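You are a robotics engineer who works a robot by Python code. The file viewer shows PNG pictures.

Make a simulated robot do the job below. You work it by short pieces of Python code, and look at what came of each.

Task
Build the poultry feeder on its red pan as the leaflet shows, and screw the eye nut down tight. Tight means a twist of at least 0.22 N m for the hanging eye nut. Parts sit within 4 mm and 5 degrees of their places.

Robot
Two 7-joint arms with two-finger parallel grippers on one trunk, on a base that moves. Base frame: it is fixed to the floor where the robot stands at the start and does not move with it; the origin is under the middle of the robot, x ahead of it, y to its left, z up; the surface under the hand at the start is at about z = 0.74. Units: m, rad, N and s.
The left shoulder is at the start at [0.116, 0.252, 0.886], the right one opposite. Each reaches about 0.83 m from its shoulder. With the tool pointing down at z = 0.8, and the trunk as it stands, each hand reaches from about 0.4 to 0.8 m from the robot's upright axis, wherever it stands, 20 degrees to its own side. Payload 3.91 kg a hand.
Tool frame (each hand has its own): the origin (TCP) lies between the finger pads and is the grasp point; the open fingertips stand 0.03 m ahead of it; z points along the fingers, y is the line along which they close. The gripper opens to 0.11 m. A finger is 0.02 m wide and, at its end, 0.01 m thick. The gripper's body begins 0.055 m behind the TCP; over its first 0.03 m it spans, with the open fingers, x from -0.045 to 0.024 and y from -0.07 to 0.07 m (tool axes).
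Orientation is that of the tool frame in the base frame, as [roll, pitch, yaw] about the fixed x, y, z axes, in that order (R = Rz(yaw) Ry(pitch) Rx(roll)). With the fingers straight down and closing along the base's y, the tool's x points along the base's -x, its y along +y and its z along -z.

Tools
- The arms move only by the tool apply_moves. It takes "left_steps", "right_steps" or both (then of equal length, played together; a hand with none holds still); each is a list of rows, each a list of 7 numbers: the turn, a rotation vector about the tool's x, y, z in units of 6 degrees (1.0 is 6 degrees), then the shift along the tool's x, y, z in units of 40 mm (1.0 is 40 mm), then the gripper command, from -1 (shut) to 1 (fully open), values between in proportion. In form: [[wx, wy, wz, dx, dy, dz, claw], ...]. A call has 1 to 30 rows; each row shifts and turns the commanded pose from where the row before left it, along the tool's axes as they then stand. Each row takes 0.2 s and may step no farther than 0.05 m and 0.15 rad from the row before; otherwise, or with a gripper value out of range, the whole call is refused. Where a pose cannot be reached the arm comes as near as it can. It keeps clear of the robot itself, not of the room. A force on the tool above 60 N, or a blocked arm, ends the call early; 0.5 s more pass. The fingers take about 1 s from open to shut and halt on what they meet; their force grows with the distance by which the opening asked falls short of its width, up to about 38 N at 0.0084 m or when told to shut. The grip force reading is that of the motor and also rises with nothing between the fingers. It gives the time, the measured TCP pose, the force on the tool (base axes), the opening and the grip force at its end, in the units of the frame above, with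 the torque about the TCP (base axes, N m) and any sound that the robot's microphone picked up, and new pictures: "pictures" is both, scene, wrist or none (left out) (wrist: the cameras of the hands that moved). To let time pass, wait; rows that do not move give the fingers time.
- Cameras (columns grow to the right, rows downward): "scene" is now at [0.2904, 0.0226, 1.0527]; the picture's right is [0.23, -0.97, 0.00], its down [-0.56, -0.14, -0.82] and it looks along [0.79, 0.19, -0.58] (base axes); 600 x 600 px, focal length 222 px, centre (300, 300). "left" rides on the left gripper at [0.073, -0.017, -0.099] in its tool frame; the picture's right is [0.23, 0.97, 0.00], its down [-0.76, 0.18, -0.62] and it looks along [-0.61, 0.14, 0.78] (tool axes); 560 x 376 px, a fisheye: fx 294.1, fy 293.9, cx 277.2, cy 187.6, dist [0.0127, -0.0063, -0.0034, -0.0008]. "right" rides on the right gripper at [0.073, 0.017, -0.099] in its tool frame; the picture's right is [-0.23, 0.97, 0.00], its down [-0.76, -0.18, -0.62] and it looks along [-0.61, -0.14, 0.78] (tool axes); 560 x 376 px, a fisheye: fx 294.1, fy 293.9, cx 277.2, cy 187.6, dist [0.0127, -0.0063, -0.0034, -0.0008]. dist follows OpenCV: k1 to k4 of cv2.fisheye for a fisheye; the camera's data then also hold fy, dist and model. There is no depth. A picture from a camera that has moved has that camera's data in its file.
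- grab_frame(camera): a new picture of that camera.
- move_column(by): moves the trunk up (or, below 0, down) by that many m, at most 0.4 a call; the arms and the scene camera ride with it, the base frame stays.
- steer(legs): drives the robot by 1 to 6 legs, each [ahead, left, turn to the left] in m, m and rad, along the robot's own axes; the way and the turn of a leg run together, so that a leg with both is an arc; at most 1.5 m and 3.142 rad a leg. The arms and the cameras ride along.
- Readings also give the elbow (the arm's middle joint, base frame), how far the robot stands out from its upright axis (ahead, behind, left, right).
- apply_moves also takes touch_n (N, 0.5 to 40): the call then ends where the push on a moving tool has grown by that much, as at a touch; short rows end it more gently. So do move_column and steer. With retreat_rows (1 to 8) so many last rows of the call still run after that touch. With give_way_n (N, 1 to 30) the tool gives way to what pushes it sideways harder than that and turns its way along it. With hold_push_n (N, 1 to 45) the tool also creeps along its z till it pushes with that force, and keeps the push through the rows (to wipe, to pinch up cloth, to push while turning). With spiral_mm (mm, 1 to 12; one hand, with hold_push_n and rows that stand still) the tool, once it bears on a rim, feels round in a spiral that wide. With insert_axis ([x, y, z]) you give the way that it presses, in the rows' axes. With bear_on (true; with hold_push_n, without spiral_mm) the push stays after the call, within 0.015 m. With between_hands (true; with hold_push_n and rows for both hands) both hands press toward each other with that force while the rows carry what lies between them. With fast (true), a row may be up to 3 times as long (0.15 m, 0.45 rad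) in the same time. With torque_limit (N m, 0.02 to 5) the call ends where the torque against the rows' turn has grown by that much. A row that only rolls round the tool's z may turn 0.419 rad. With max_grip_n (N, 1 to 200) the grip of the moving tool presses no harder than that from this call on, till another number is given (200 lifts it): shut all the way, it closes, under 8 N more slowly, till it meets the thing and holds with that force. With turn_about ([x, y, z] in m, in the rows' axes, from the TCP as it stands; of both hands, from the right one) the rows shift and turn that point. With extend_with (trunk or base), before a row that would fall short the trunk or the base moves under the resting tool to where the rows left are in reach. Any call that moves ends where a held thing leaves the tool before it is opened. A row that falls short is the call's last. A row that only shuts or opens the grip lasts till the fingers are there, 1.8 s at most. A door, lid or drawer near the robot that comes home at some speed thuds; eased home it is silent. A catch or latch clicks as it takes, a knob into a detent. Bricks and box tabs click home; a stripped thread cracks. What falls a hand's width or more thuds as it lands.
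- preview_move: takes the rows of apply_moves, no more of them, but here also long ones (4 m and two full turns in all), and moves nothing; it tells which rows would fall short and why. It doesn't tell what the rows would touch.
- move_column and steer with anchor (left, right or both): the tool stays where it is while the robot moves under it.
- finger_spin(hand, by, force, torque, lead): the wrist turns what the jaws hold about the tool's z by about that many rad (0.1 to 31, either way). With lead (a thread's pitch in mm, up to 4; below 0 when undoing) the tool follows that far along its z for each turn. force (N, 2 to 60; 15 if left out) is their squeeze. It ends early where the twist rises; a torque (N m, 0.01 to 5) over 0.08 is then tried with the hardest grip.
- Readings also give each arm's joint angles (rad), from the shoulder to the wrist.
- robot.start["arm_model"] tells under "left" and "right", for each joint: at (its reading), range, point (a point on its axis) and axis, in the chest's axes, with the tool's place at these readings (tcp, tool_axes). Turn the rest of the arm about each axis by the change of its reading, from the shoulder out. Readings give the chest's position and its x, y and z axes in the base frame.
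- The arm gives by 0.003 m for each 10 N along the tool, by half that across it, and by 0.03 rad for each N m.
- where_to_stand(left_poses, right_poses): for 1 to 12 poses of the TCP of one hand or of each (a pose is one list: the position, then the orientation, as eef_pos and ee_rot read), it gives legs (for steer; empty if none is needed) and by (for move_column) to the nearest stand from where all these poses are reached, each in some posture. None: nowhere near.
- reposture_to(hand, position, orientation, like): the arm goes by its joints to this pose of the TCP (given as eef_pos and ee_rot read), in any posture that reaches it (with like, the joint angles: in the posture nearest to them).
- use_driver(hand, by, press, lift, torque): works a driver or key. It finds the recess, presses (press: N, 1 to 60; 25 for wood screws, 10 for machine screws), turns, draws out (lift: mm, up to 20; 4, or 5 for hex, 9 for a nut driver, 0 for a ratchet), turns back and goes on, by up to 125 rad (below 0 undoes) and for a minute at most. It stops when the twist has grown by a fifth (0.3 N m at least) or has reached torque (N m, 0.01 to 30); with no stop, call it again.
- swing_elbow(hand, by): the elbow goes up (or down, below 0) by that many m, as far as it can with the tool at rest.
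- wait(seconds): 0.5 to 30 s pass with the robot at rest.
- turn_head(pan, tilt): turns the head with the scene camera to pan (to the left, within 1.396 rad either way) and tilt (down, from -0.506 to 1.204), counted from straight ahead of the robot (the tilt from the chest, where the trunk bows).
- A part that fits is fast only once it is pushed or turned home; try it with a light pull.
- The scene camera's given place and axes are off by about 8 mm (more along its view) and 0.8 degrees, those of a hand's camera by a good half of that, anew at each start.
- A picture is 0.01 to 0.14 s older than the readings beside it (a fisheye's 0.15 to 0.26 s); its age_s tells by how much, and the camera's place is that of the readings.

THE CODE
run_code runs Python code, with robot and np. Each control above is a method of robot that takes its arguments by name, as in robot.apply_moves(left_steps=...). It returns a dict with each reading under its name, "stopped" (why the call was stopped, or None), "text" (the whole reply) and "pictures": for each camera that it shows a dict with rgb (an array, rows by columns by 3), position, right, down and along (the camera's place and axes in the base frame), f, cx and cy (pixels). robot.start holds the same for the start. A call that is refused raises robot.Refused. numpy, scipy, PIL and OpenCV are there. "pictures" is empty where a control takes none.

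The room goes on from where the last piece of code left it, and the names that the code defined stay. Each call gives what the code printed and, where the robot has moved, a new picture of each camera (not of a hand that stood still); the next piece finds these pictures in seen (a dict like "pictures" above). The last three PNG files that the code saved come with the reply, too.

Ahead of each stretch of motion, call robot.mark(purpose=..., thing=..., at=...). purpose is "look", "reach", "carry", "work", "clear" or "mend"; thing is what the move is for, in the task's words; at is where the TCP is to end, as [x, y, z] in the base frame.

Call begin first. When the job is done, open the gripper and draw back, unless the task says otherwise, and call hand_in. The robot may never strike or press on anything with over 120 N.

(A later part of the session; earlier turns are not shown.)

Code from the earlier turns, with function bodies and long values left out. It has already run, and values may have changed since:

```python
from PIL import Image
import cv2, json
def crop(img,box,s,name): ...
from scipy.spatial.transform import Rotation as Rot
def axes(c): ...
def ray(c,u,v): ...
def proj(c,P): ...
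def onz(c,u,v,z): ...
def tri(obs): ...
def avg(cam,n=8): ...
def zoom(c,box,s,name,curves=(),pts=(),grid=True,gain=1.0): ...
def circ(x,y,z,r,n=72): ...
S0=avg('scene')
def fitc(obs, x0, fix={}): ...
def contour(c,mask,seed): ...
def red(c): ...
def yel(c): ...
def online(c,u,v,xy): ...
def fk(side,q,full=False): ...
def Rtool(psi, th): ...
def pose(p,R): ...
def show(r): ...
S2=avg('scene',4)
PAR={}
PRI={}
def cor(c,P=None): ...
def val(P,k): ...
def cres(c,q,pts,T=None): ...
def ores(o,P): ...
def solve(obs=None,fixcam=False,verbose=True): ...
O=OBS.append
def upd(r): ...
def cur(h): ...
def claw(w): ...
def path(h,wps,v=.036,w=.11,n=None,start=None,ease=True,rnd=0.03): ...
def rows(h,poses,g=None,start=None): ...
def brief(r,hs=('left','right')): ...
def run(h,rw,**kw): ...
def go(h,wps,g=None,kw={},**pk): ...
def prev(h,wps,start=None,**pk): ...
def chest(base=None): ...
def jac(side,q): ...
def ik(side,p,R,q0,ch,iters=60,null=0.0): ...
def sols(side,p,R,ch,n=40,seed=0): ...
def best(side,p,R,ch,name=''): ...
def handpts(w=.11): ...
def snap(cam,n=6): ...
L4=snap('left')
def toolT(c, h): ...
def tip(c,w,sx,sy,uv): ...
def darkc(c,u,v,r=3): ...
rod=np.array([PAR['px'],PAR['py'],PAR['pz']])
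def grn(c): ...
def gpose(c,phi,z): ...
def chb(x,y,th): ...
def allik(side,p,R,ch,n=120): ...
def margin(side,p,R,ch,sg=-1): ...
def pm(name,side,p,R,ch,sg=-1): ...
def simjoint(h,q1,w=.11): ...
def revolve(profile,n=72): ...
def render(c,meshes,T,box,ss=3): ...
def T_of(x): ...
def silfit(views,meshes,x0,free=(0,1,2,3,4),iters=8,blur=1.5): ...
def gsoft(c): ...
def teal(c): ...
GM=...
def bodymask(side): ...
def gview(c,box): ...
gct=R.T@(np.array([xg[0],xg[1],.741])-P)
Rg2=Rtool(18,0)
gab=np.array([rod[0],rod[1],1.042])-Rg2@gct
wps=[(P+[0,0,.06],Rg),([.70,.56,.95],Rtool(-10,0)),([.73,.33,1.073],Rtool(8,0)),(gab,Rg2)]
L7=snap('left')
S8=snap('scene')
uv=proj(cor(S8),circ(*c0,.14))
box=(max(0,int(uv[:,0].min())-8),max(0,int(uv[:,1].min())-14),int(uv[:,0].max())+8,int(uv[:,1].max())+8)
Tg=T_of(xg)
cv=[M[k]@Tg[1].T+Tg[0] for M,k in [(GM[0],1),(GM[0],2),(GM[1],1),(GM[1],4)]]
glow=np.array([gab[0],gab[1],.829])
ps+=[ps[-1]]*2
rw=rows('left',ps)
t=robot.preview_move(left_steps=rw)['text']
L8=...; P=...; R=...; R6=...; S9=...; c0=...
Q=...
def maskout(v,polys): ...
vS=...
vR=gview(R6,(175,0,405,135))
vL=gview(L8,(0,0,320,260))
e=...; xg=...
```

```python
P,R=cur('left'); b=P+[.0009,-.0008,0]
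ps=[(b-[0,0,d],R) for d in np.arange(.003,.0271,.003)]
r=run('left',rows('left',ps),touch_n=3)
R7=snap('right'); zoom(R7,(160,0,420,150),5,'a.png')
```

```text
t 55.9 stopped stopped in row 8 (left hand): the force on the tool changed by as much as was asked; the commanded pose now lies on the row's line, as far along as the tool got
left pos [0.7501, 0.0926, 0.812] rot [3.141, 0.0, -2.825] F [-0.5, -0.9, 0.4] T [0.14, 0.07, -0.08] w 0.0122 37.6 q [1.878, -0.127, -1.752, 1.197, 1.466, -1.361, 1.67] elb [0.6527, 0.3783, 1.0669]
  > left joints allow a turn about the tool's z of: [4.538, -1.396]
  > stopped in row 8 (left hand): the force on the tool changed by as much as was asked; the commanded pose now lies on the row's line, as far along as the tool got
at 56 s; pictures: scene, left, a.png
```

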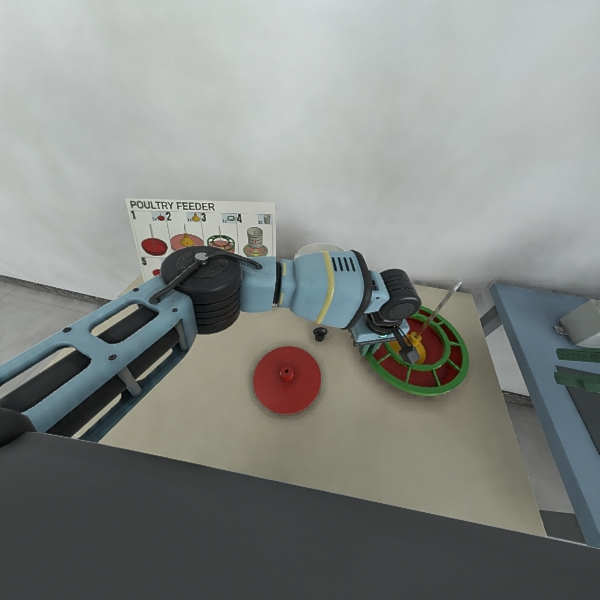

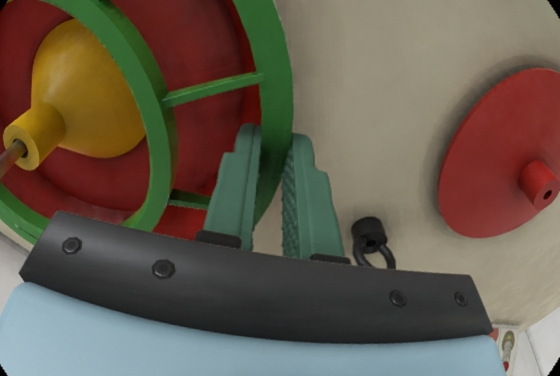

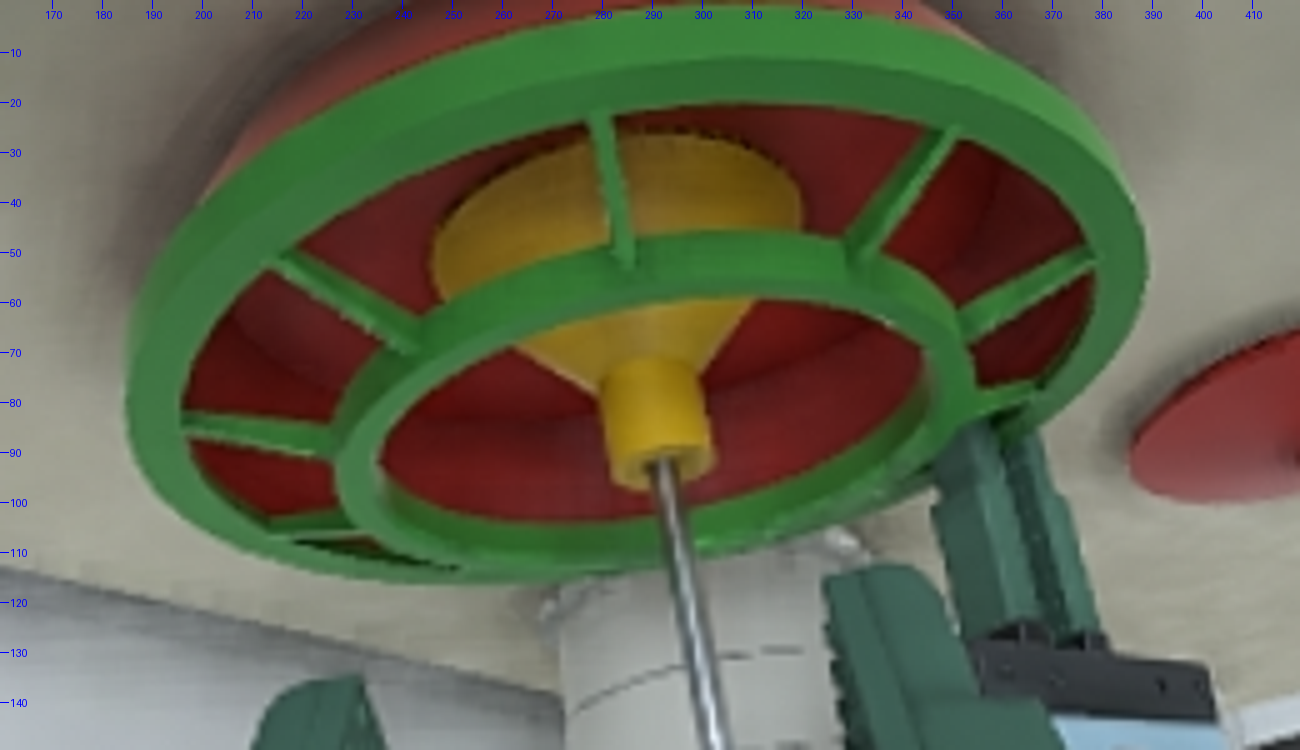

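```python
S10=snap('scene')
vS=maskout(gview(S10,(350,290,485,405)),[[(340,280),(426,280),(426,305),(410,318),(414,335),(425,345),(425,365),(398,365),(395,340),(340,348)]])
xg,e=silfit([vS,gview(R7,(175,0,405,135))],GM,[.7925,-.0236,.783,0,0]); print(xg,e,np.degrees(xg[3:]))
for uv in [(196,84),(214,51),(279,23),(350,26),(378,51)]:
    p=onz(cor(R7),*uv,.792)[:2]-xg[:2]; print(np.degrees(np.arctan2(p[1],p[0])).round(1)%36,np.linalg.norm(p).round(4))
ch=chest(); hc=np.array([.953,.2326])
def rim(c,al,z,r=.079): return np.array([c[0]+r*np.cos(np.radians(al)),c[1]+r*np.sin(np.radians(al)),z])
for th in (0,20,35):
    for al,psi in [(205,115),(235,-35),(270,0)]: pm(f'pick th{th} al{al}','right',rim(hc,al,.9),Rtool(psi,th),ch)
    for al,psi in [(180,90),(270,0),(310,40)]:
        for z in (1.2,.96): pm(f'  put th{th} al{al} z{z}','right',rim(rod,al,z),Rtool(psi,th),ch)
for phi in (92,128,164): pm(f'steady {phi}','left',rim(rod,phi,.812,.115),Rtool(phi-180,45),ch)
pm('wait','left',[.62,.52,.87],Rtool(-50,45),ch)
```

```text
[ 0.7932 -0.0232  0.7831 -0.0023  0.0027] 934.6667940016019 [-0.1312  0.1555]
21.6 0.1165
22.0 0.1155
21.099999999999994 0.1138
19.5 0.1152
19.400000000000006 0.1168
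pick th0 al205 0.39 [ 1.97 -0.01 -1.56  0.89  1.51 -1.53 -1.11] [ 0.67 -0.02  1.1 ]
pick th0 al235 0.4 [ 1.97 -0.   -1.55  0.77  1.51 -1.53  1.38] [ 0.67 -0.02  1.11]
pick th0 al270 -1 
  put th0 al180 z1.2 0.19 [ 2.77  0.75 -1.74  1.73  2.15 -1.81 -0.56] [ 0.54 -0.26  1.3 ]
  put th0 al180 z0.96 0.45 [ 2.49  0.83 -2.05  2.06  1.77 -1.31 -0.44] [ 0.56 -0.28  1.22]
  put th0 al270 z1.2 0.17 [ 2.76  0.73 -1.88  1.39  2.05 -1.84  0.64] [ 0.54 -0.26  1.3 ]
  put th0 al270 z0.96 0.59 [ 2.37  0.89 -1.95  1.73  1.75 -1.42  0.78] [ 0.56 -0.3   1.19]
  put th0 al310 z1.2 0.21 [ 2.75  0.55 -2.03  1.13  2.13 -1.77 -0.2 ] [ 0.57 -0.2   1.31]
  put th0 al310 z0.96 0.59 [ 2.32  0.74 -1.92  1.49  1.78 -1.42  0.  ] [ 0.59 -0.26  1.19]
pick th20 al205 0.48 [ 1.96  0.08 -1.56  0.84  1.84 -1.4  -1.28] [ 0.67 -0.05  1.1 ]
pick th20 al235 0.45 [ 1.96  0.04 -1.58  1.06  1.15 -1.54  1.64] [ 0.67 -0.04  1.1 ]
pick th20 al270 0.51 [ 1.95  0.11 -1.55  0.98  1.21 -1.3   0.91] [ 0.67 -0.06  1.1 ]
  put th20 al180 z1.2 0.34 [ 2.62  0.91 -1.55  1.76  2.23 -1.66 -0.59] [ 0.53 -0.3   1.25]
  put th20 al180 z0.96 0.45 [ 2.49  1.01 -2.08  2.06  1.94 -1.07 -0.67] [ 0.52 -0.32  1.2 ]
  put th20 al270 z1.2 0.33 [-0.44  2.23  1.44  1.7   1.77 -1.66  0.79] [ 0.52 -0.3   1.27]
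  put th20 al270 z0.96 0.51 [ 2.44  1.02 -2.03  2.    1.41 -1.18  1.  ] [ 0.52 -0.33  1.19]
  put th20 al310 z1.2 0.4 [ 2.57  0.81 -1.61  1.4   1.9  -1.61 -0.04] [ 0.55 -0.27  1.25]
  put th20 al310 z0.96 0.8 [ 2.14  0.97 -1.67  1.71  1.6  -1.19  0.05] [ 0.55 -0.31  1.15]
pick th35 al205 0.51 [ 1.93  0.11 -1.58  0.76  2.11 -1.36 -1.45] [ 0.67 -0.06  1.09]
pick th35 al235 0.43 [ 1.98  0.03 -1.71  1.17  0.96 -1.55  1.81] [ 0.67 -0.03  1.1 ]
pick th35 al270 0.61 [ 1.91  0.21 -1.59  1.24  0.9  -1.2   1.17] [ 0.66 -0.1   1.08]
  put th35 al180 z1.2 0.47 [ 2.43  1.01 -1.37  1.78  2.29 -1.54 -0.62] [ 0.52 -0.32  1.21]
  put th35 al180 z0.96 0.48 [-0.55  2.07  0.86  2.03  2.23 -0.85 -0.99] [ 0.5  -0.34  1.21]
  put th35 al270 z1.2 0.44 [-0.48  2.12  1.52  1.91  1.56 -1.52  0.89] [ 0.5  -0.32  1.24]
  put th35 al270 z0.96 0.35 [-0.36  2.19  0.63  2.17  1.07 -0.86  1.37] [ 0.51 -0.32  1.25]
  put th35 al310 z1.2 0.57 [ 2.4   0.95 -1.38  1.58  1.8  -1.43  0.01] [ 0.54 -0.31  1.21]
  put th35 al310 z0.96 0.68 [ 2.26  1.08 -1.88  1.83  1.61 -0.81  0.04] [ 0.51 -0.34  1.16]
steady 92 0.62 [ 1.67  0.22 -1.59  1.36  1.63 -0.69 -0.58] [0.64 0.49 1.01]
steady 128 0.58 [ 1.53  0.18 -1.59  1.78  0.47 -0.99  0.87] [0.62 0.48 0.96]
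steady 164 0.19 [ 1.35 -0.21 -1.57  1.57  0.1  -1.58  1.39] [0.58 0.35 0.92]
wait 0.13 [ 0.31  0.24  0.6   2.39  1.15 -1.86 -0.76] [0.31 0.55 0.81]
at 56 s; pictures: none, as the robot has not moved
```

```python
P,R=cur('left'); waitL=np.array([.70,.50,.87]); RwL=Rtool(-65,45)
robot.mark(purpose='clear',thing='green grille',at=list(map(float,waitL)))
ps=path('left',[(P+[0,0,.055],R),([.725,.28,.90],Rtool(-20,15)),(waitL,RwL)],v=.036,rnd=.035); ps+=[ps[-1]]
rw=[[0,0,0,0,0,0,claw(.028)]]+rows('left',ps,claw(.028))
for p,Rr in ps[::3]:
    W=handpts(.03)@Rr.T+p; print(p.round(3),W.min(0).round(3),W.max(0).round(3))
t=robot.preview_move(left_steps=rw)['text']; print(t,len(rw))
if t.startswith('every'):
    r=run('left',rw)
    S11=snap('scene'); R8=snap('right'); L9=snap('left')
    zoom(S11,(280,230,365,350),10,'a.png'); zoom(R8,(170,0,420,210),5,'b.png'); zoom(L9,(200,60,420,260),6,'c.png')
```

```text
[0.75  0.093 0.822] [0.659 0.019 0.792] [0.815 0.173 0.932]
[0.745 0.133 0.874] [0.647 0.06  0.843] [0.798 0.21  0.979]
[0.733 0.217 0.889] [0.625 0.145 0.857] [0.777 0.293 0.982]
[0.723 0.299 0.897] [0.608 0.225 0.865] [0.776 0.384 0.993]
[0.714 0.374 0.887] [0.604 0.314 0.855] [0.772 0.472 0.987]
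[0.706 0.449 0.877] [0.609 0.409 0.846] [0.766 0.573 0.974]
[0.7  0.5  0.87] [0.604 0.464 0.842] [0.76  0.635 0.962]
every row is in reach 21
t 60.5 stopped None
left pos [0.6999, 0.4987, 0.8692] rot [3.134, 0.788, 1.998] F [-0.8, -0.4, 0.4] T [0.0, -0.02, 0.02] w 0.0284 0.1 q [1.96, 1.461, -1.878, 2.094, 1.957, -0.585, -0.864] elb [0.3978, 0.7779, 1.1094]
  > left joints allow a turn about the tool's z of: [2.094, -3.84]
at 61 s; pictures: scene, left, a.png, b.png, c.png
```

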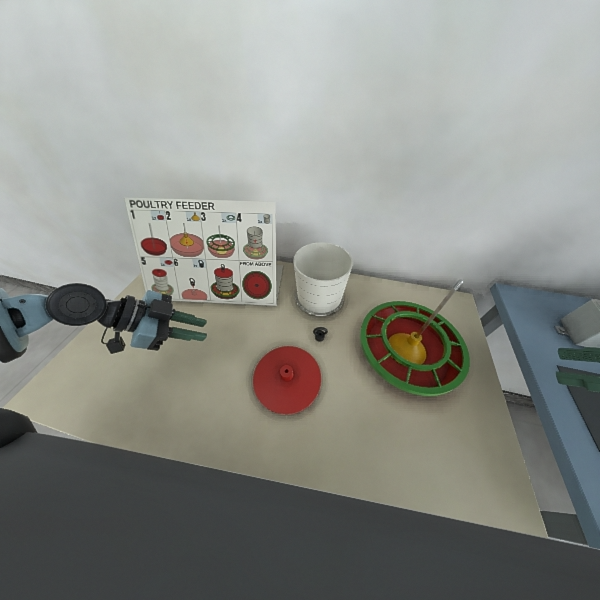

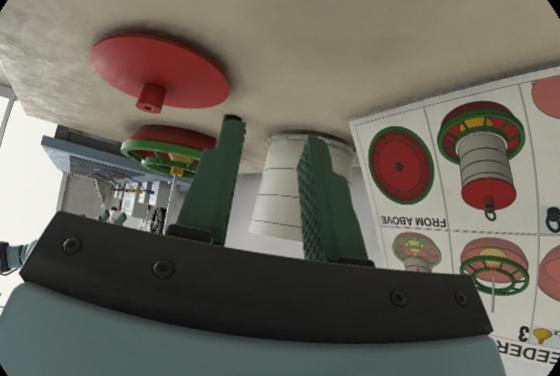

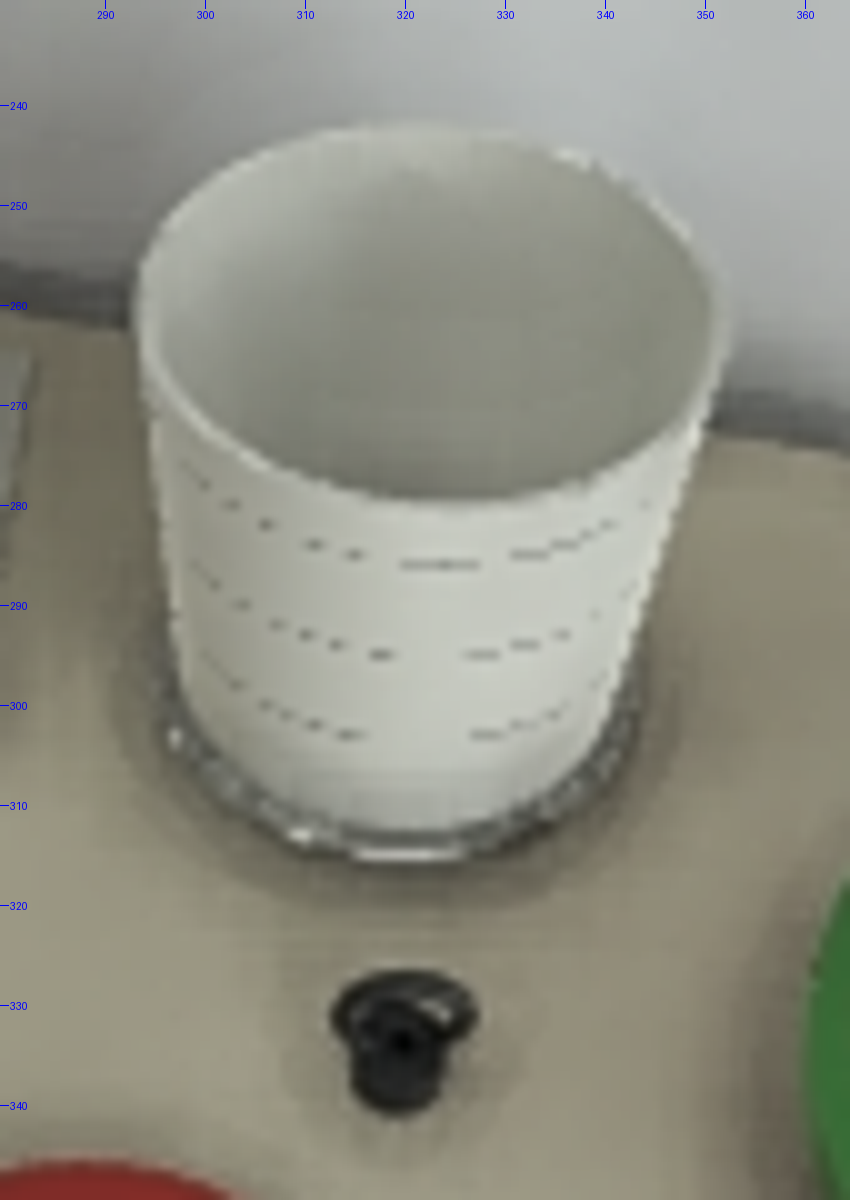

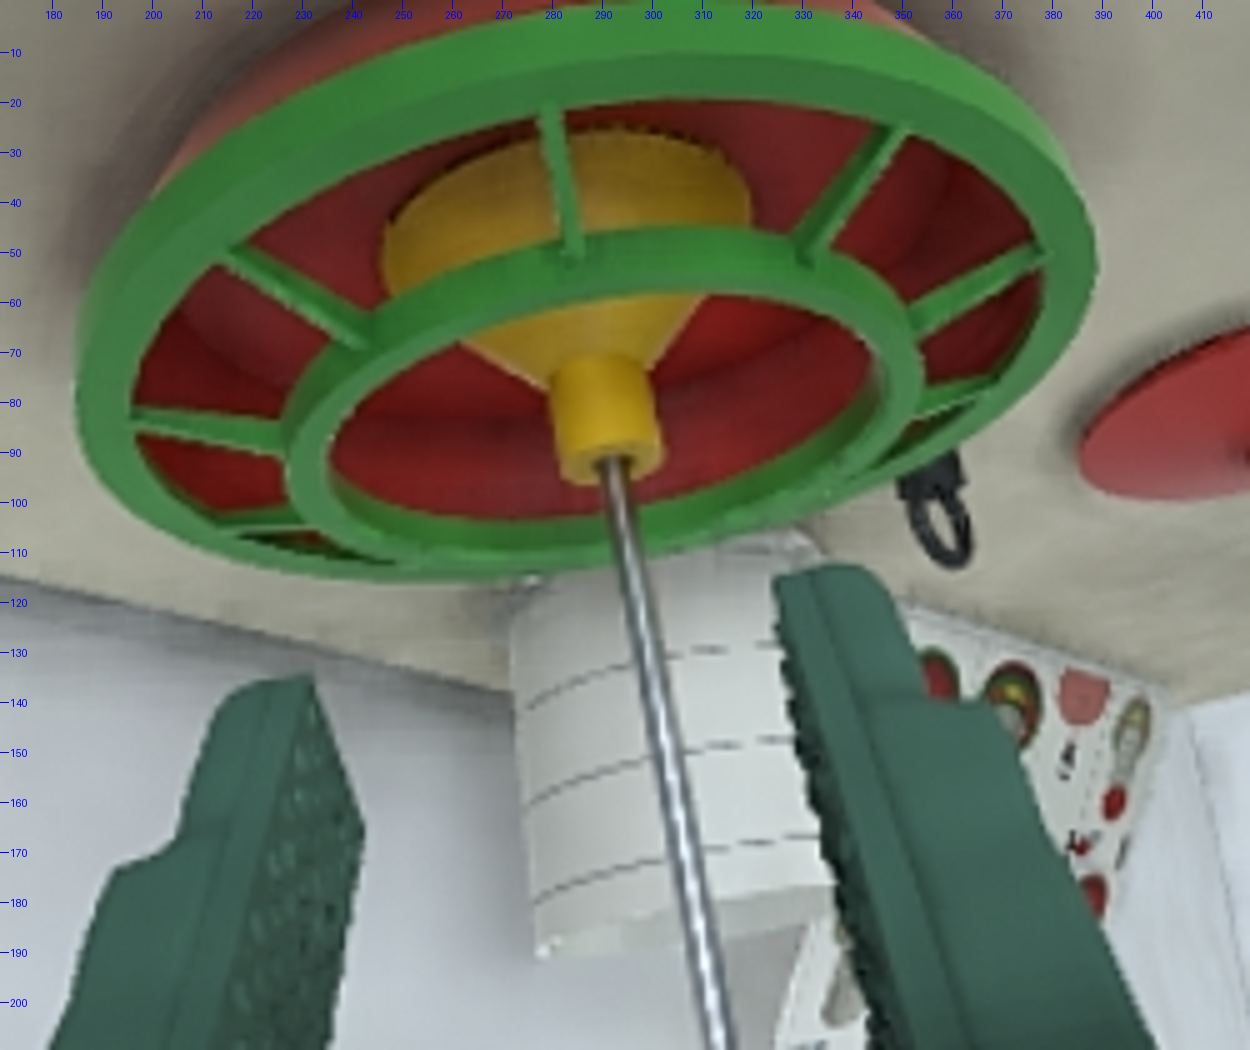

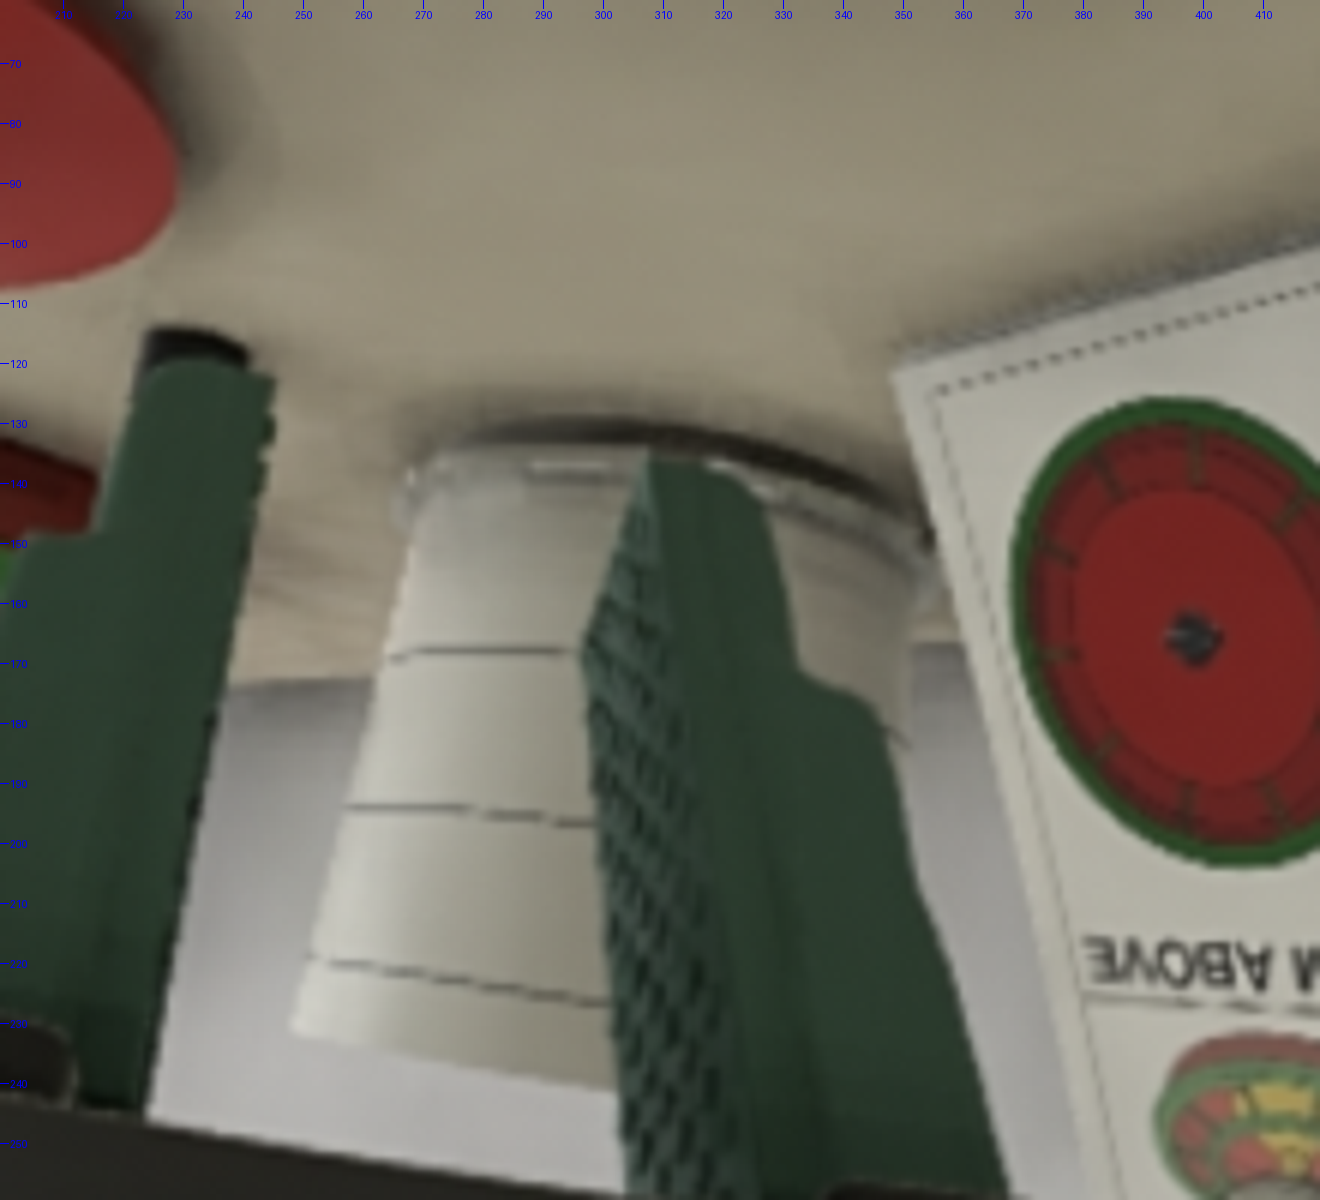

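```python
im=zoom(L9,(345,70,560,376),4,None,grid=False,gain=1.4).rotate(180); im.save('a.png')
H=[('circ',S11,[(293,260),(300,248.5),(321,241.7),(342,247),(352.7,262),(346,275),(325,280.5),(303,275.8)],('hx','hy','hz','hr'),.5),
   ('circ',S2,[(251.5,206),(275,194),(295.7,204),(273,215.8),(258,213.5),(290,212),(260,197),(289,196.5)],('hx','hy','hz','hr'),.7),
   ('circ',S0,[(255.7,211),(283,204.3),(310.5,211),(283,217.5),(265,215.8),(300,215.8),(266,205.8),(301,205.5)],('hx','hy','hz','hr'),.7),
   ('circ',L9,[(248.2,231),(265,235),(285,238.5),(300,241)],('hx','hy','hz','hr'),.6),
   ('circ',R8,[(276.6,190.5),(290,190),(325,185.3)],('hx','hy','hz','hr'),.6),
   ('circ',L7,[(104.5,183),(110,167),(125,155),(145,150),(190,168),(205,183),(112,207)],('hx','hy','hz','hr'),.8)]
solve(H,fixcam=True)
hc=np.array([PAR['hx'],PAR['hy']])
def rz(c,u,v,xy):
    p=online(cor(c),u,v,xy); d=ray(cor(c),u,v); w=np.array(xy)-cor(c)['position'][:2]; return round(abs(w[0]*d[1]-w[1]*d[0])/np.hypot(d[0],d[1]),4),round(p[2],4)
print('L9 edge',[rz(L9,u,v,hc) for u,v in [(248.4,229),(250.5,220),(256.7,194),(263,170),(267.8,150),(264.8,145),(351,170),(351.7,161),(355,155)]])
print('R8 edge',[rz(R8,u,v,hc) for u,v in [(276.3,188),(275.6,180),(273.8,160),(272.3,140),(271.3,126),(267.5,121)]])
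print('S11 edge',[rz(S11,u,v,hc) for u,v in [(294.2,272),(296,287),(297,296),(349.5,274),(345,288),(341.3,298)]])
```

```text
hr=0.0784±0.5, hx=0.9401±0.9, hy=0.2271±0.6, hz=0.9035±0.5
rms [0.74, 0.59, 0.65, 1.76, 1.24, 2.12]
L9 edge [(np.float64(0.0831), np.float64(0.9023)), (np.float64(0.0822), np.float64(0.8874)), (np.float64(0.0793), np.float64(0.8444)), (np.float64(0.0758), np.float64(0.8037)), (np.float64(0.0737), np.float64(0.769)), (np.float64(0.0801), np.float64(0.7617)), (np.float64(0.0684), np.float64(0.7817)), (np.float64(0.0678), np.float64(0.7665)), (np.float64(0.0722), np.float64(0.7558))]
R8 edge [(np.float64(0.08), np.float64(0.8969)), (np.float64(0.0787), np.float64(0.8795)), (np.float64(0.0755), np.float64(0.8354)), (np.float64(0.0716), np.float64(0.7901)), (np.float64(0.0687), np.float64(0.7573)), (np.float64(0.0753), np.float64(0.7443))]
S11 edge [(np.float64(0.0784), np.float64(0.8597)), (np.float64(0.0743), np.float64(0.7963)), (np.float64(0.0718), np.float64(0.7533)), (np.float64(0.0774), np.float64(0.8705)), (np.float64(0.0739), np.float64(0.8121)), (np.float64(0.0697), np.float64(0.764))]
at 61 s; pictures: a.png
```

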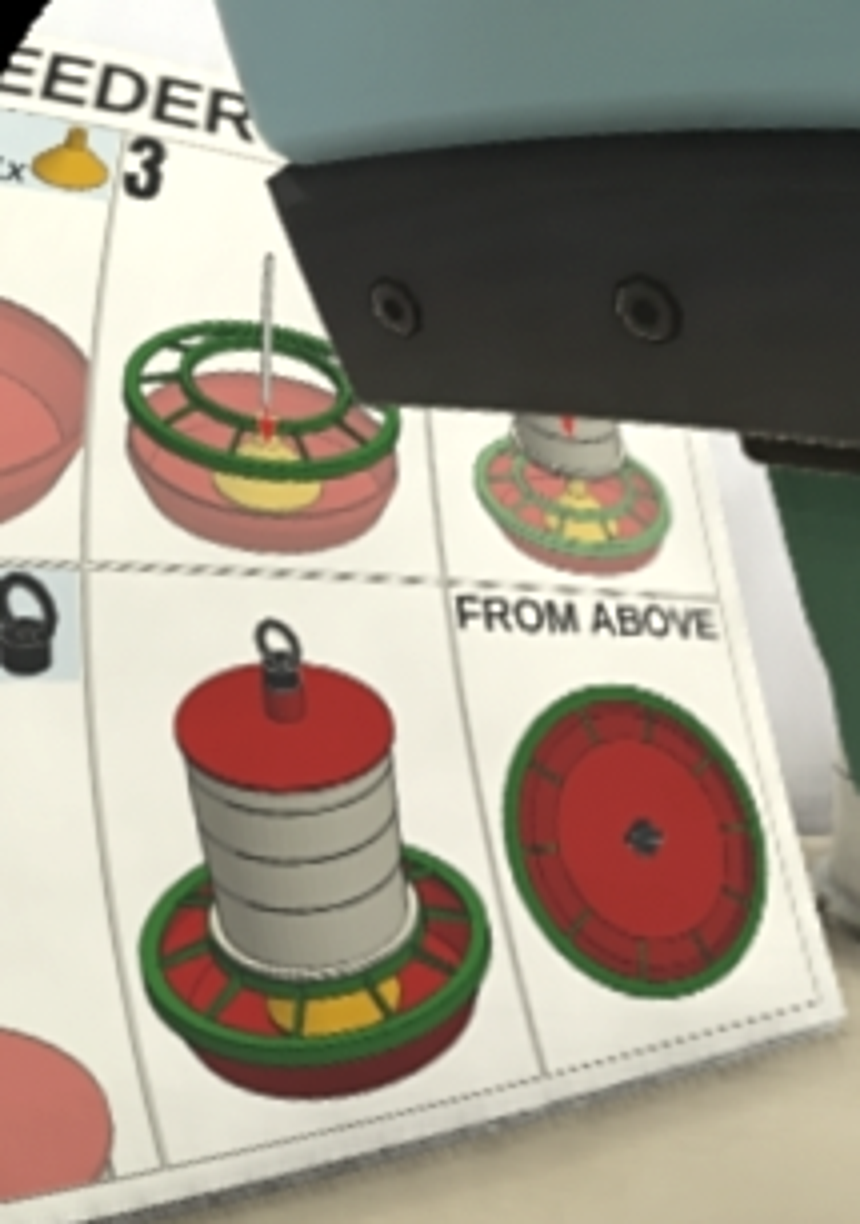

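```python
a=zoom(L9,(85,25,235,125),6,None,gain=1.3); b=zoom(L8,(335,190,405,275),7,None,gain=2.); im=Image.new('RGB',(1400,600)); im.paste(a,(0,0)); im.paste(b,(905,0)); im.save('a.png')
a=zoom(L7,(175,40,225,85),12,None,gain=1.8); b=zoom(L8,(495,135,560,205),8,None,gain=1.5); im=Image.new('RGB',(1130,560)); im.paste(a,(0,0)); im.paste(b,(605,0)); im.save('b.png')
zoom(L4,(0,120,110,250),8,'c.png',gain=1.2)
```

```text
at 61 s; pictures: a.png, b.png, c.png
```

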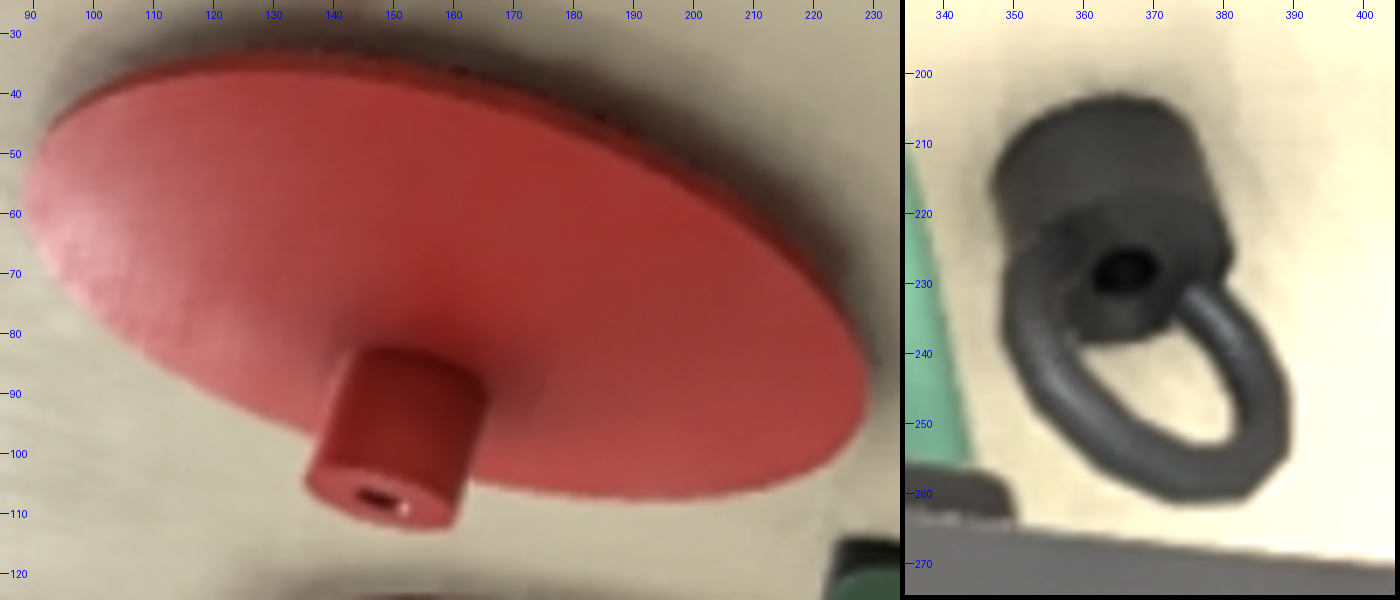

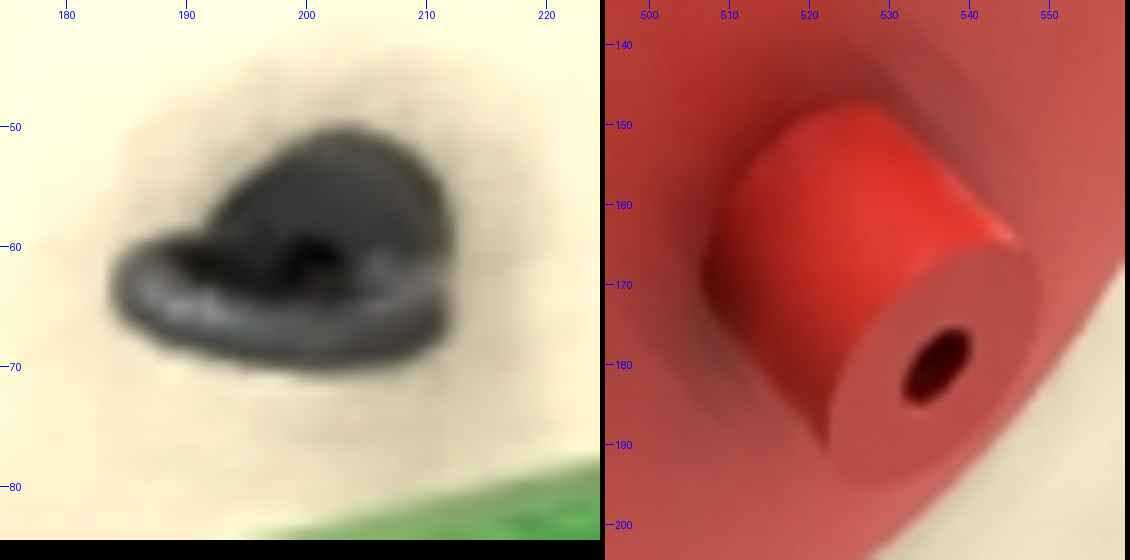

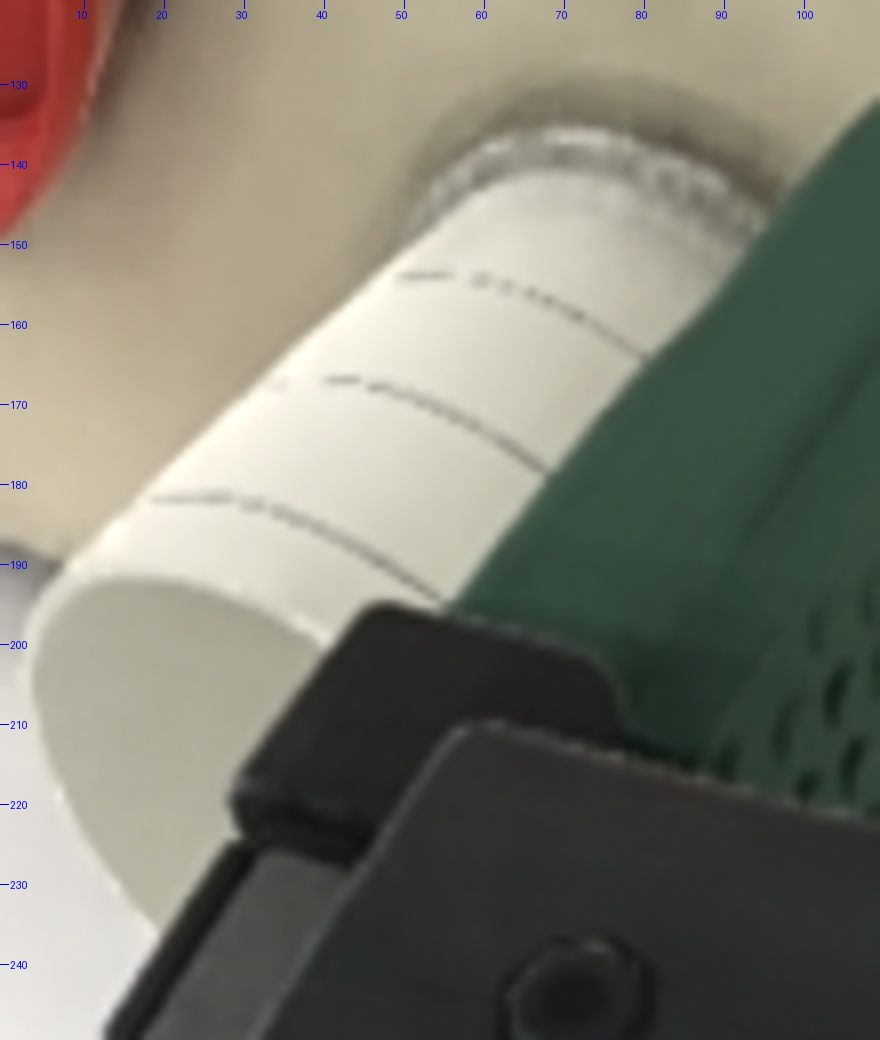

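```python
O(('pt',L9,(148,107.5),('lx','ly','lz'),.7)); O(('pt',L8,(535.9,180.2),('lx','ly','lz'),1.2)); O(('pt',L9,(398.5,166),('fx','fy','fz'),1.))
O(('pt',L8,(365.9,228.2),('nx','ny','nz'),1.)); O(('pt',L7,(200.3,61.8),('nx','ny','nz'),1.2)); O(('pt',S11,(319.7,333.7),('nx','ny','nz'),.5))
O(('circ',L9,[(88.5,56),(97,71),(115,86),(170,106),(195,108),(218,102),(228.8,89)],('lx','ly','lrz','lr'),1.))
for q in Q[:3]+Q[3:5]: O(q)
O(H[0]); O(H[3][:4]+(1.,)); O(H[4][:4]+(1.,))
O(('circ',L4,[(2,203),(5,213),(12,227),(18,235),(15,190),(35,196)],('hx','hy','hz','hr'),1.5))
solve()
hc=np.array([PAR['hx'],PAR['hy']])
print('L9 edge',np.array([rz(L9,u,v,hc) for u,v in [(248.4,229),(250.5,220),(256.7,194),(263,170),(267.8,150),(264.8,145),(351,170),(351.7,161),(355,155)]]))
print('R8 edge',np.array([rz(R8,u,v,hc) for u,v in [(276.3,188),(275.6,180),(273.8,160),(272.3,140),(271.3,126),(267.5,121)]]))
```

```text
L0=0.0032±0.6, L1=0.0005±0.6, L2=0.0034±0.7, L3=0.0033±1.6, L4=0.0018±1.8, L5=-0.0076±1.5, R0=-0.0010±0.3, R1=0.0019±0.6, R2=0.0031±0.5, R3=-0.0009±1.3, R4=-0.0015±1.2, R5=-0.0031±1.0, S0=-0.0013±0.9, S1=-0.0070±0.8, S2=-0.0053±0.7, S3=0.0005±1.2, S4=0.0017±1.5, S5=0.0053±1.2, c2x=0.6062±0.6, c2y=0.1127±0.7, cr=0.0504±0.2, cx=0.5241±0.4, cy=0.0748±0.5, cz=0.8093±0.6, ftz=0.0279±0.9, fx=0.9107±0.9, fy=0.4214±0.8, fz=0.8012±0.9, hbr=0.0734±3.9, hr=0.0796±0.5, hx=0.9391±1.1, hy=0.2283±0.8, hz=0.9024±0.9, ktx=-0.0049±0.7, ktz=0.0124±0.7, lr=0.0846±0.2, lrz=0.7498±0.7, lx=0.6656±0.4, ly=0.2791±0.5, lz=0.7877±0.7, nx=0.7959±0.9, ny=0.2119±0.8, nz=0.7585±1.0, pfz=0.7457±1.0, pr=0.1239±0.4, prz=0.7887±0.7, px=0.7936±0.8, py=-0.0235±0.5, pz=1.0114±0.8, qx=0.7922±0.5, qy=-0.0234±0.6, qz=0.8150±0.9, tz=0.7411±0.7
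rms [0.17, 0.02, 0.17, 0.23, 0.38, 0.16, 0.05, 0.19, 0.06, 0.17, 0.44, 0.63, 0.51, 0.51, 0.38, 0.65, 0.43, 0.34, 0.17, 4.19, 0.39, 0.26, 0.19, 0.66, 1.04, 0.74, 0.38, 0.54, 2.3, 0.24, 0.05, 0.17, 0.33, 0.09, 0.06, 0.48, 0.55, 0.85, 0.26, 0.35, 0.25, 1.09, 0.39, 0.27, 0.48, 0.12, 0.07, 0.61, 0.16, 0.66, 2.16, 0.43, 1.4, 0.86, 0.88, 1.1, 1.9, 0.68, 0.98, 0.93, 0.29, 0.69, 2.4, 1.47, 0.44, 0.55, 0.26, 0.25, 1.76, 0.12, 0.5, 0.79, 0.46, 0.35, 0.14, 0.04, 0.45, 0.7, 0.38, 1.55, 1.13, 1.42, 0.12, 1.08, 0.29, 1.02, 0.55, 0.16, 0.84, 0.36, 1.52, 0.83, 1.42]
L9 edge [[0.0827 0.9014]
 [0.0817 0.8866]
 [0.0789 0.8436]
 [0.0754 0.803 ]
 [0.0733 0.7684]
 [0.0797 0.7611]
 [0.0685 0.7811]
 [0.068  0.7658]
 [0.0723 0.7551]]
R8 edge [[0.0806 0.897 ]
 [0.0793 0.8796]
 [0.0762 0.8355]
 [0.0723 0.7901]
 [0.0694 0.7573]
 [0.076  0.7444]]
at 61 s; pictures: none, as the robot has not moved
```

```python
def Rh(psi,th=12,roll=4.2):
    return Rot.from_euler('z',psi,degrees=True).as_matrix()@Rot.from_euler('x',roll,degrees=True).as_matrix()@Rtool(0,th)
RH=Rh(-30); hg=rim(hc,240,.905,.0788); hpre=hg-.05*RH[:,2]
robot.mark(purpose='reach',thing='white hopper',at=list(map(float,hg)))
ps=path('right',[([.715,-.12,1.085],Rtool(35,33)),([.85,.10,1.085],Rh(-20,14)),(hpre,RH)],v=.038,rnd=.05); ps+=[ps[-1]]*2
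def rodclear(p,Rr,w=.045):
    W=handpts(w)@Rr.T+p; dz=np.clip(W[:,2]-1.012,0,None); return np.sqrt((W[:,0]-.793)**2+(W[:,1]+.023)**2+dz**2).min()
print([round(rodclear(p,Rr),3) for p,Rr in ps])
rw=rows('right',ps,claw(.04)); t=robot.preview_move(right_steps=rw)['text']; print(t,len(rw))
prev('right',[([.715,-.12,1.085],Rtool(35,33)),([.85,.10,1.085],Rh(-20,14)),(hpre,RH),(hg,RH),(hg+[0,0,.1],RH),([.85,.05,1.2],Rh(0)),(rim(rod,300,1.2),Rh(30)),(rim(rod,300,.955),Rh(30))])
```

```text
[np.float64(0.186), np.float64(0.17), np.float64(0.148), np.float64(0.127), np.float64(0.11), np.float64(0.094), np.float64(0.077), np.float64(0.061), np.float64(0.053), np.float64(0.042), np.float64(0.039), np.float64(0.048), np.float64(0.067), np.float64(0.088), np.float64(0.107), np.float64(0.117), np.float64(0.115), np.float64(0.124), np.float64(0.131), np.float64(0.136), np.float64(0.136), np.float64(0.136)]
every row is in reach 22
every row is in reach
at 61 s; pictures: scene
```

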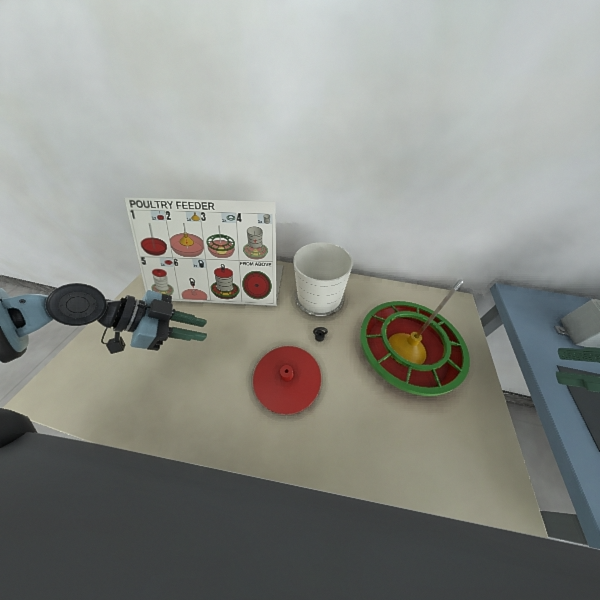

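```python
ps=path('right',[([.71,-.12,1.095],Rtool(35,33)),([.85,.10,1.095],Rh(-20,14)),(hpre,RH)],v=.038,rnd=.05); ps+=[ps[-1]]*2
rw=rows('right',ps,claw(.04)); t=robot.preview_move(right_steps=rw)['text']; print(t,len(rw))
if t.startswith('every'):
    r=run('right',rw); print(hpre)
    R9=snap('right')
    zoom(cor(R9),(0,0,560,376),2,'a.png',curves=[circ(*hc,PAR['hz'],.080,120),circ(*hc,.752,.077)])
```

```text
every row is in reach 22
t 65.0 stopped None
right pos [0.8892, 0.1617, 0.9556] rot [3.064, 0.214, 2.602] F [0.5, -0.6, 0.1] T [0.0, 0.0, 0.0] w 0.0396 0.1 q [1.965, 0.161, -1.405, 1.215, 1.229, -1.607, 1.555] elb [0.6662, -0.081, 1.11]
  > right joints allow a turn about the tool's z of: [1.745, -4.538]
[0.8889 0.1622 0.9538]
at 65 s; pictures: scene, right, a.png
```

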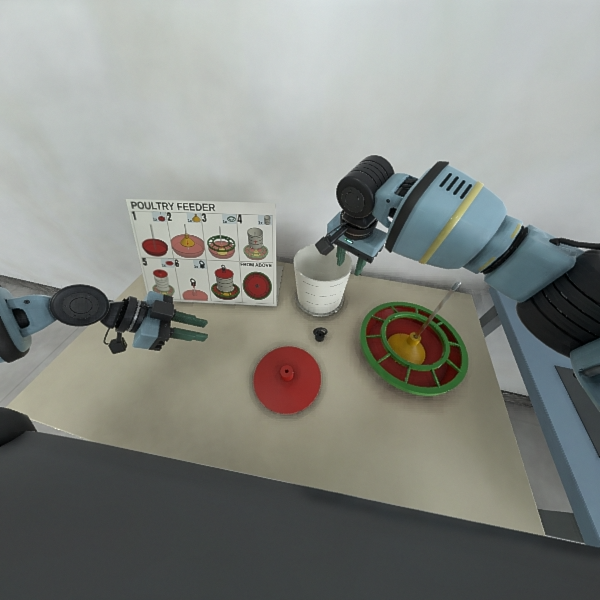

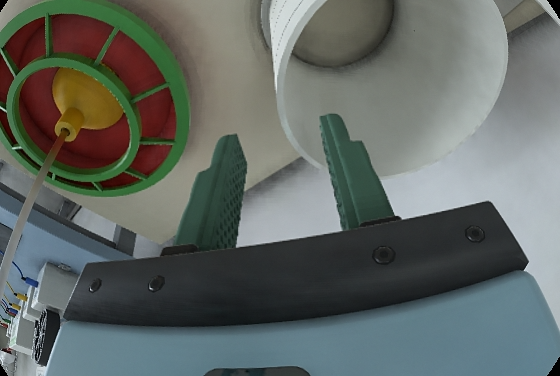

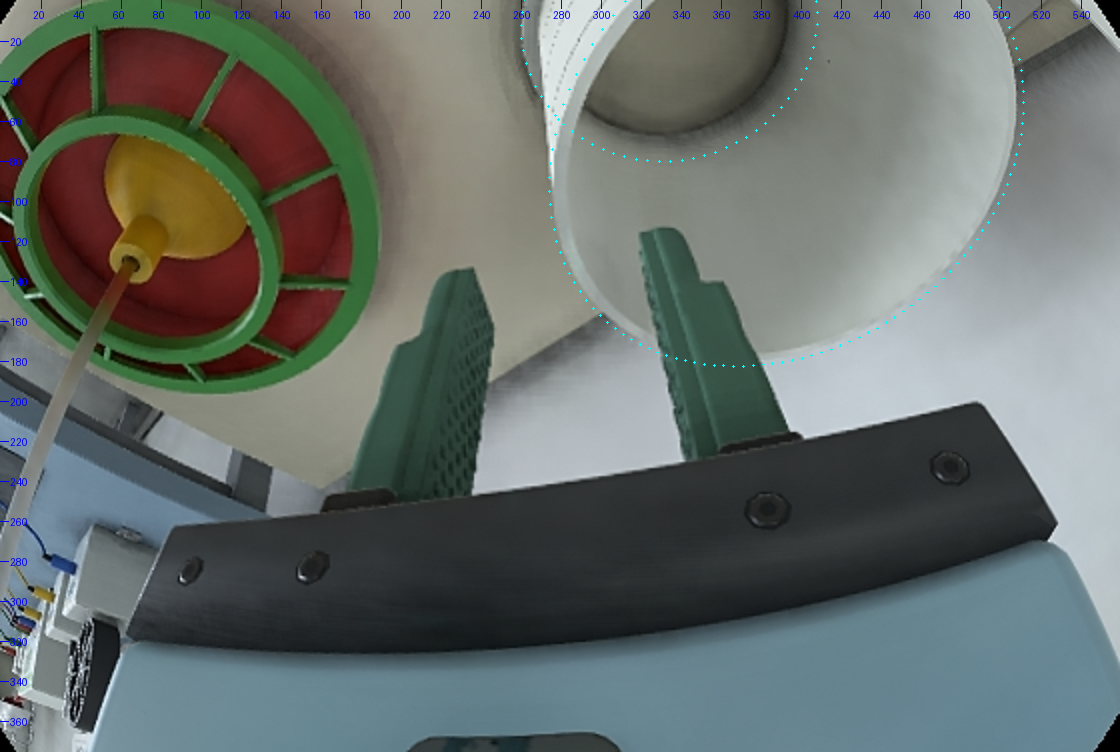

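```python
zoom(R9,(245,0,525,195),5,'a.png',gain=1.25)
```

```text
at 65 s; pictures: a.png
```

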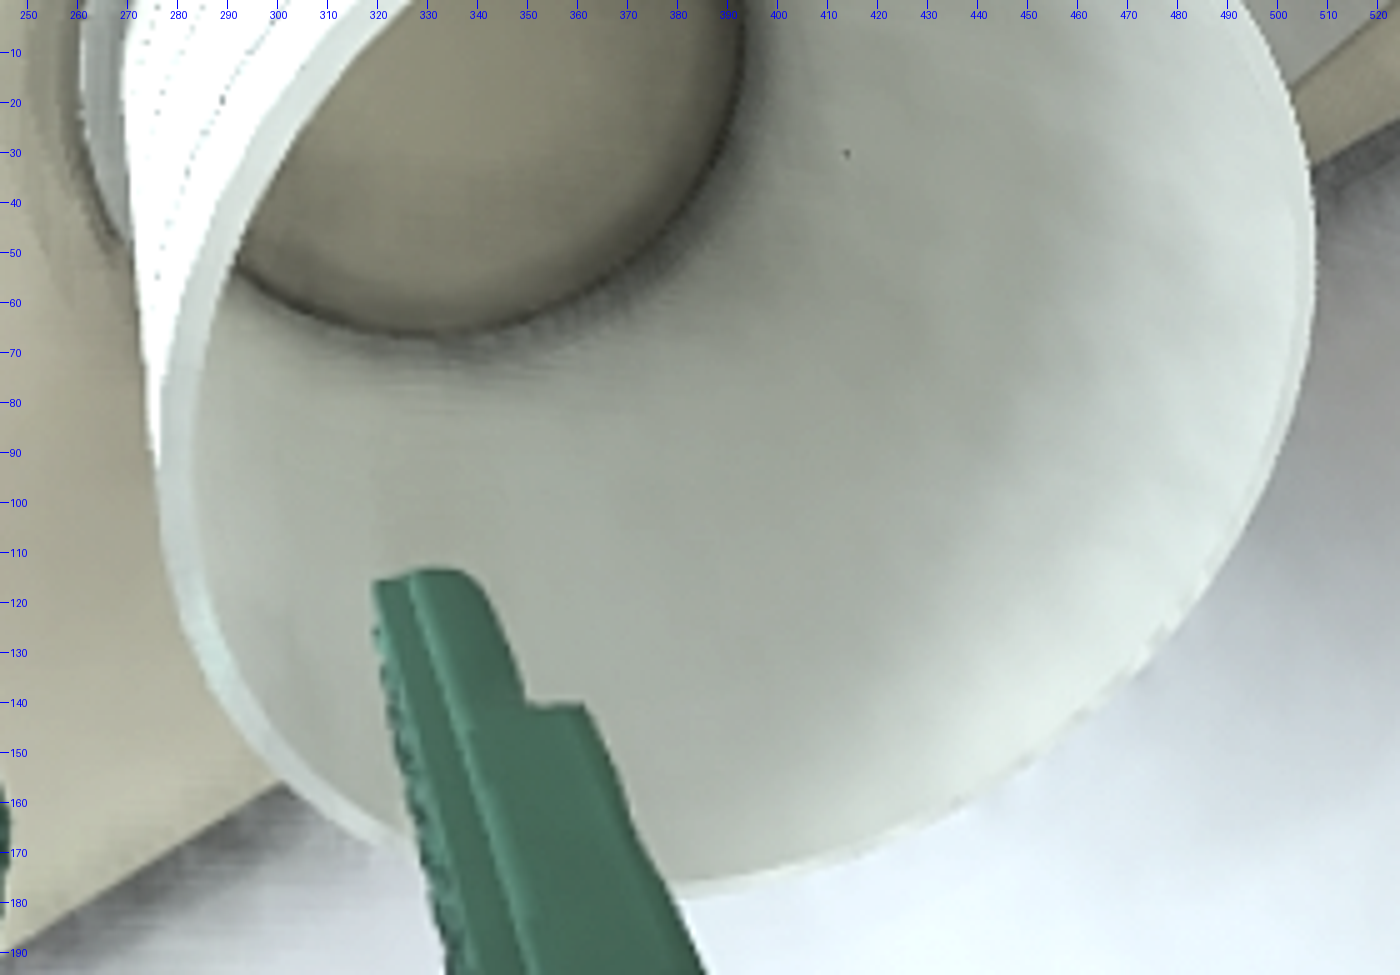

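```python
PAR.update(hri=.077,hbi=.066,hfz=.752,hfr=.077); PRI['hfz']=(.752,.002)
top_out=[(315,1),(295,25),(282,52),(276.3,90),(280,120),(290,143),(302,157.5),(318,168.5),(400,176.5),(450,153),(480,124),(501,86),(507.5,52),(504,22),(494,1)]
top_in=[(326,1),(305,26),(291,52),(283,90),(286,120),(296,142),(310,157)]
bot_in=[(295,55.5),(310,63.5),(330,66.8),(355,62),(378,45),(391,25),(393.5,5)]
H2=[('circ',R9,top_out,('hx','hy','hz','hr'),1.),('circ',R9,top_in,('hx','hy','hz','hri'),1.),('circ',R9,bot_in,('hx','hy',.741,'hbi'),1.),
    ('circ',R9,[(260.5,5),(260.3,17),(262,30),(265,41),(268,47)],('hx','hy','hfz','hfr'),1.),H[0],H[3][:4]+(1.5,),H[4][:4]+(1.,)]
solve(H2,fixcam=True)
hc=np.array([PAR['hx'],PAR['hy']])
hg=rim(hc,240,PAR['hz']+.003,(PAR['hr']+PAR['hri'])/2+.0002); print(hg)
```

```text
hbi=0.0649±0.7, hfr=0.0772±0.7, hfz=0.7525±1.9, hr=0.0788±0.5, hri=0.0750±0.5, hx=0.9394±0.8, hy=0.2276±0.2, hz=0.9011±0.8
rms [0.65, 0.32, 0.48, 0.41, 0.55, 2.47, 0.56]
[0.9009 0.1608 0.9041]
at 65 s; pictures: none, as the robot has not moved
```

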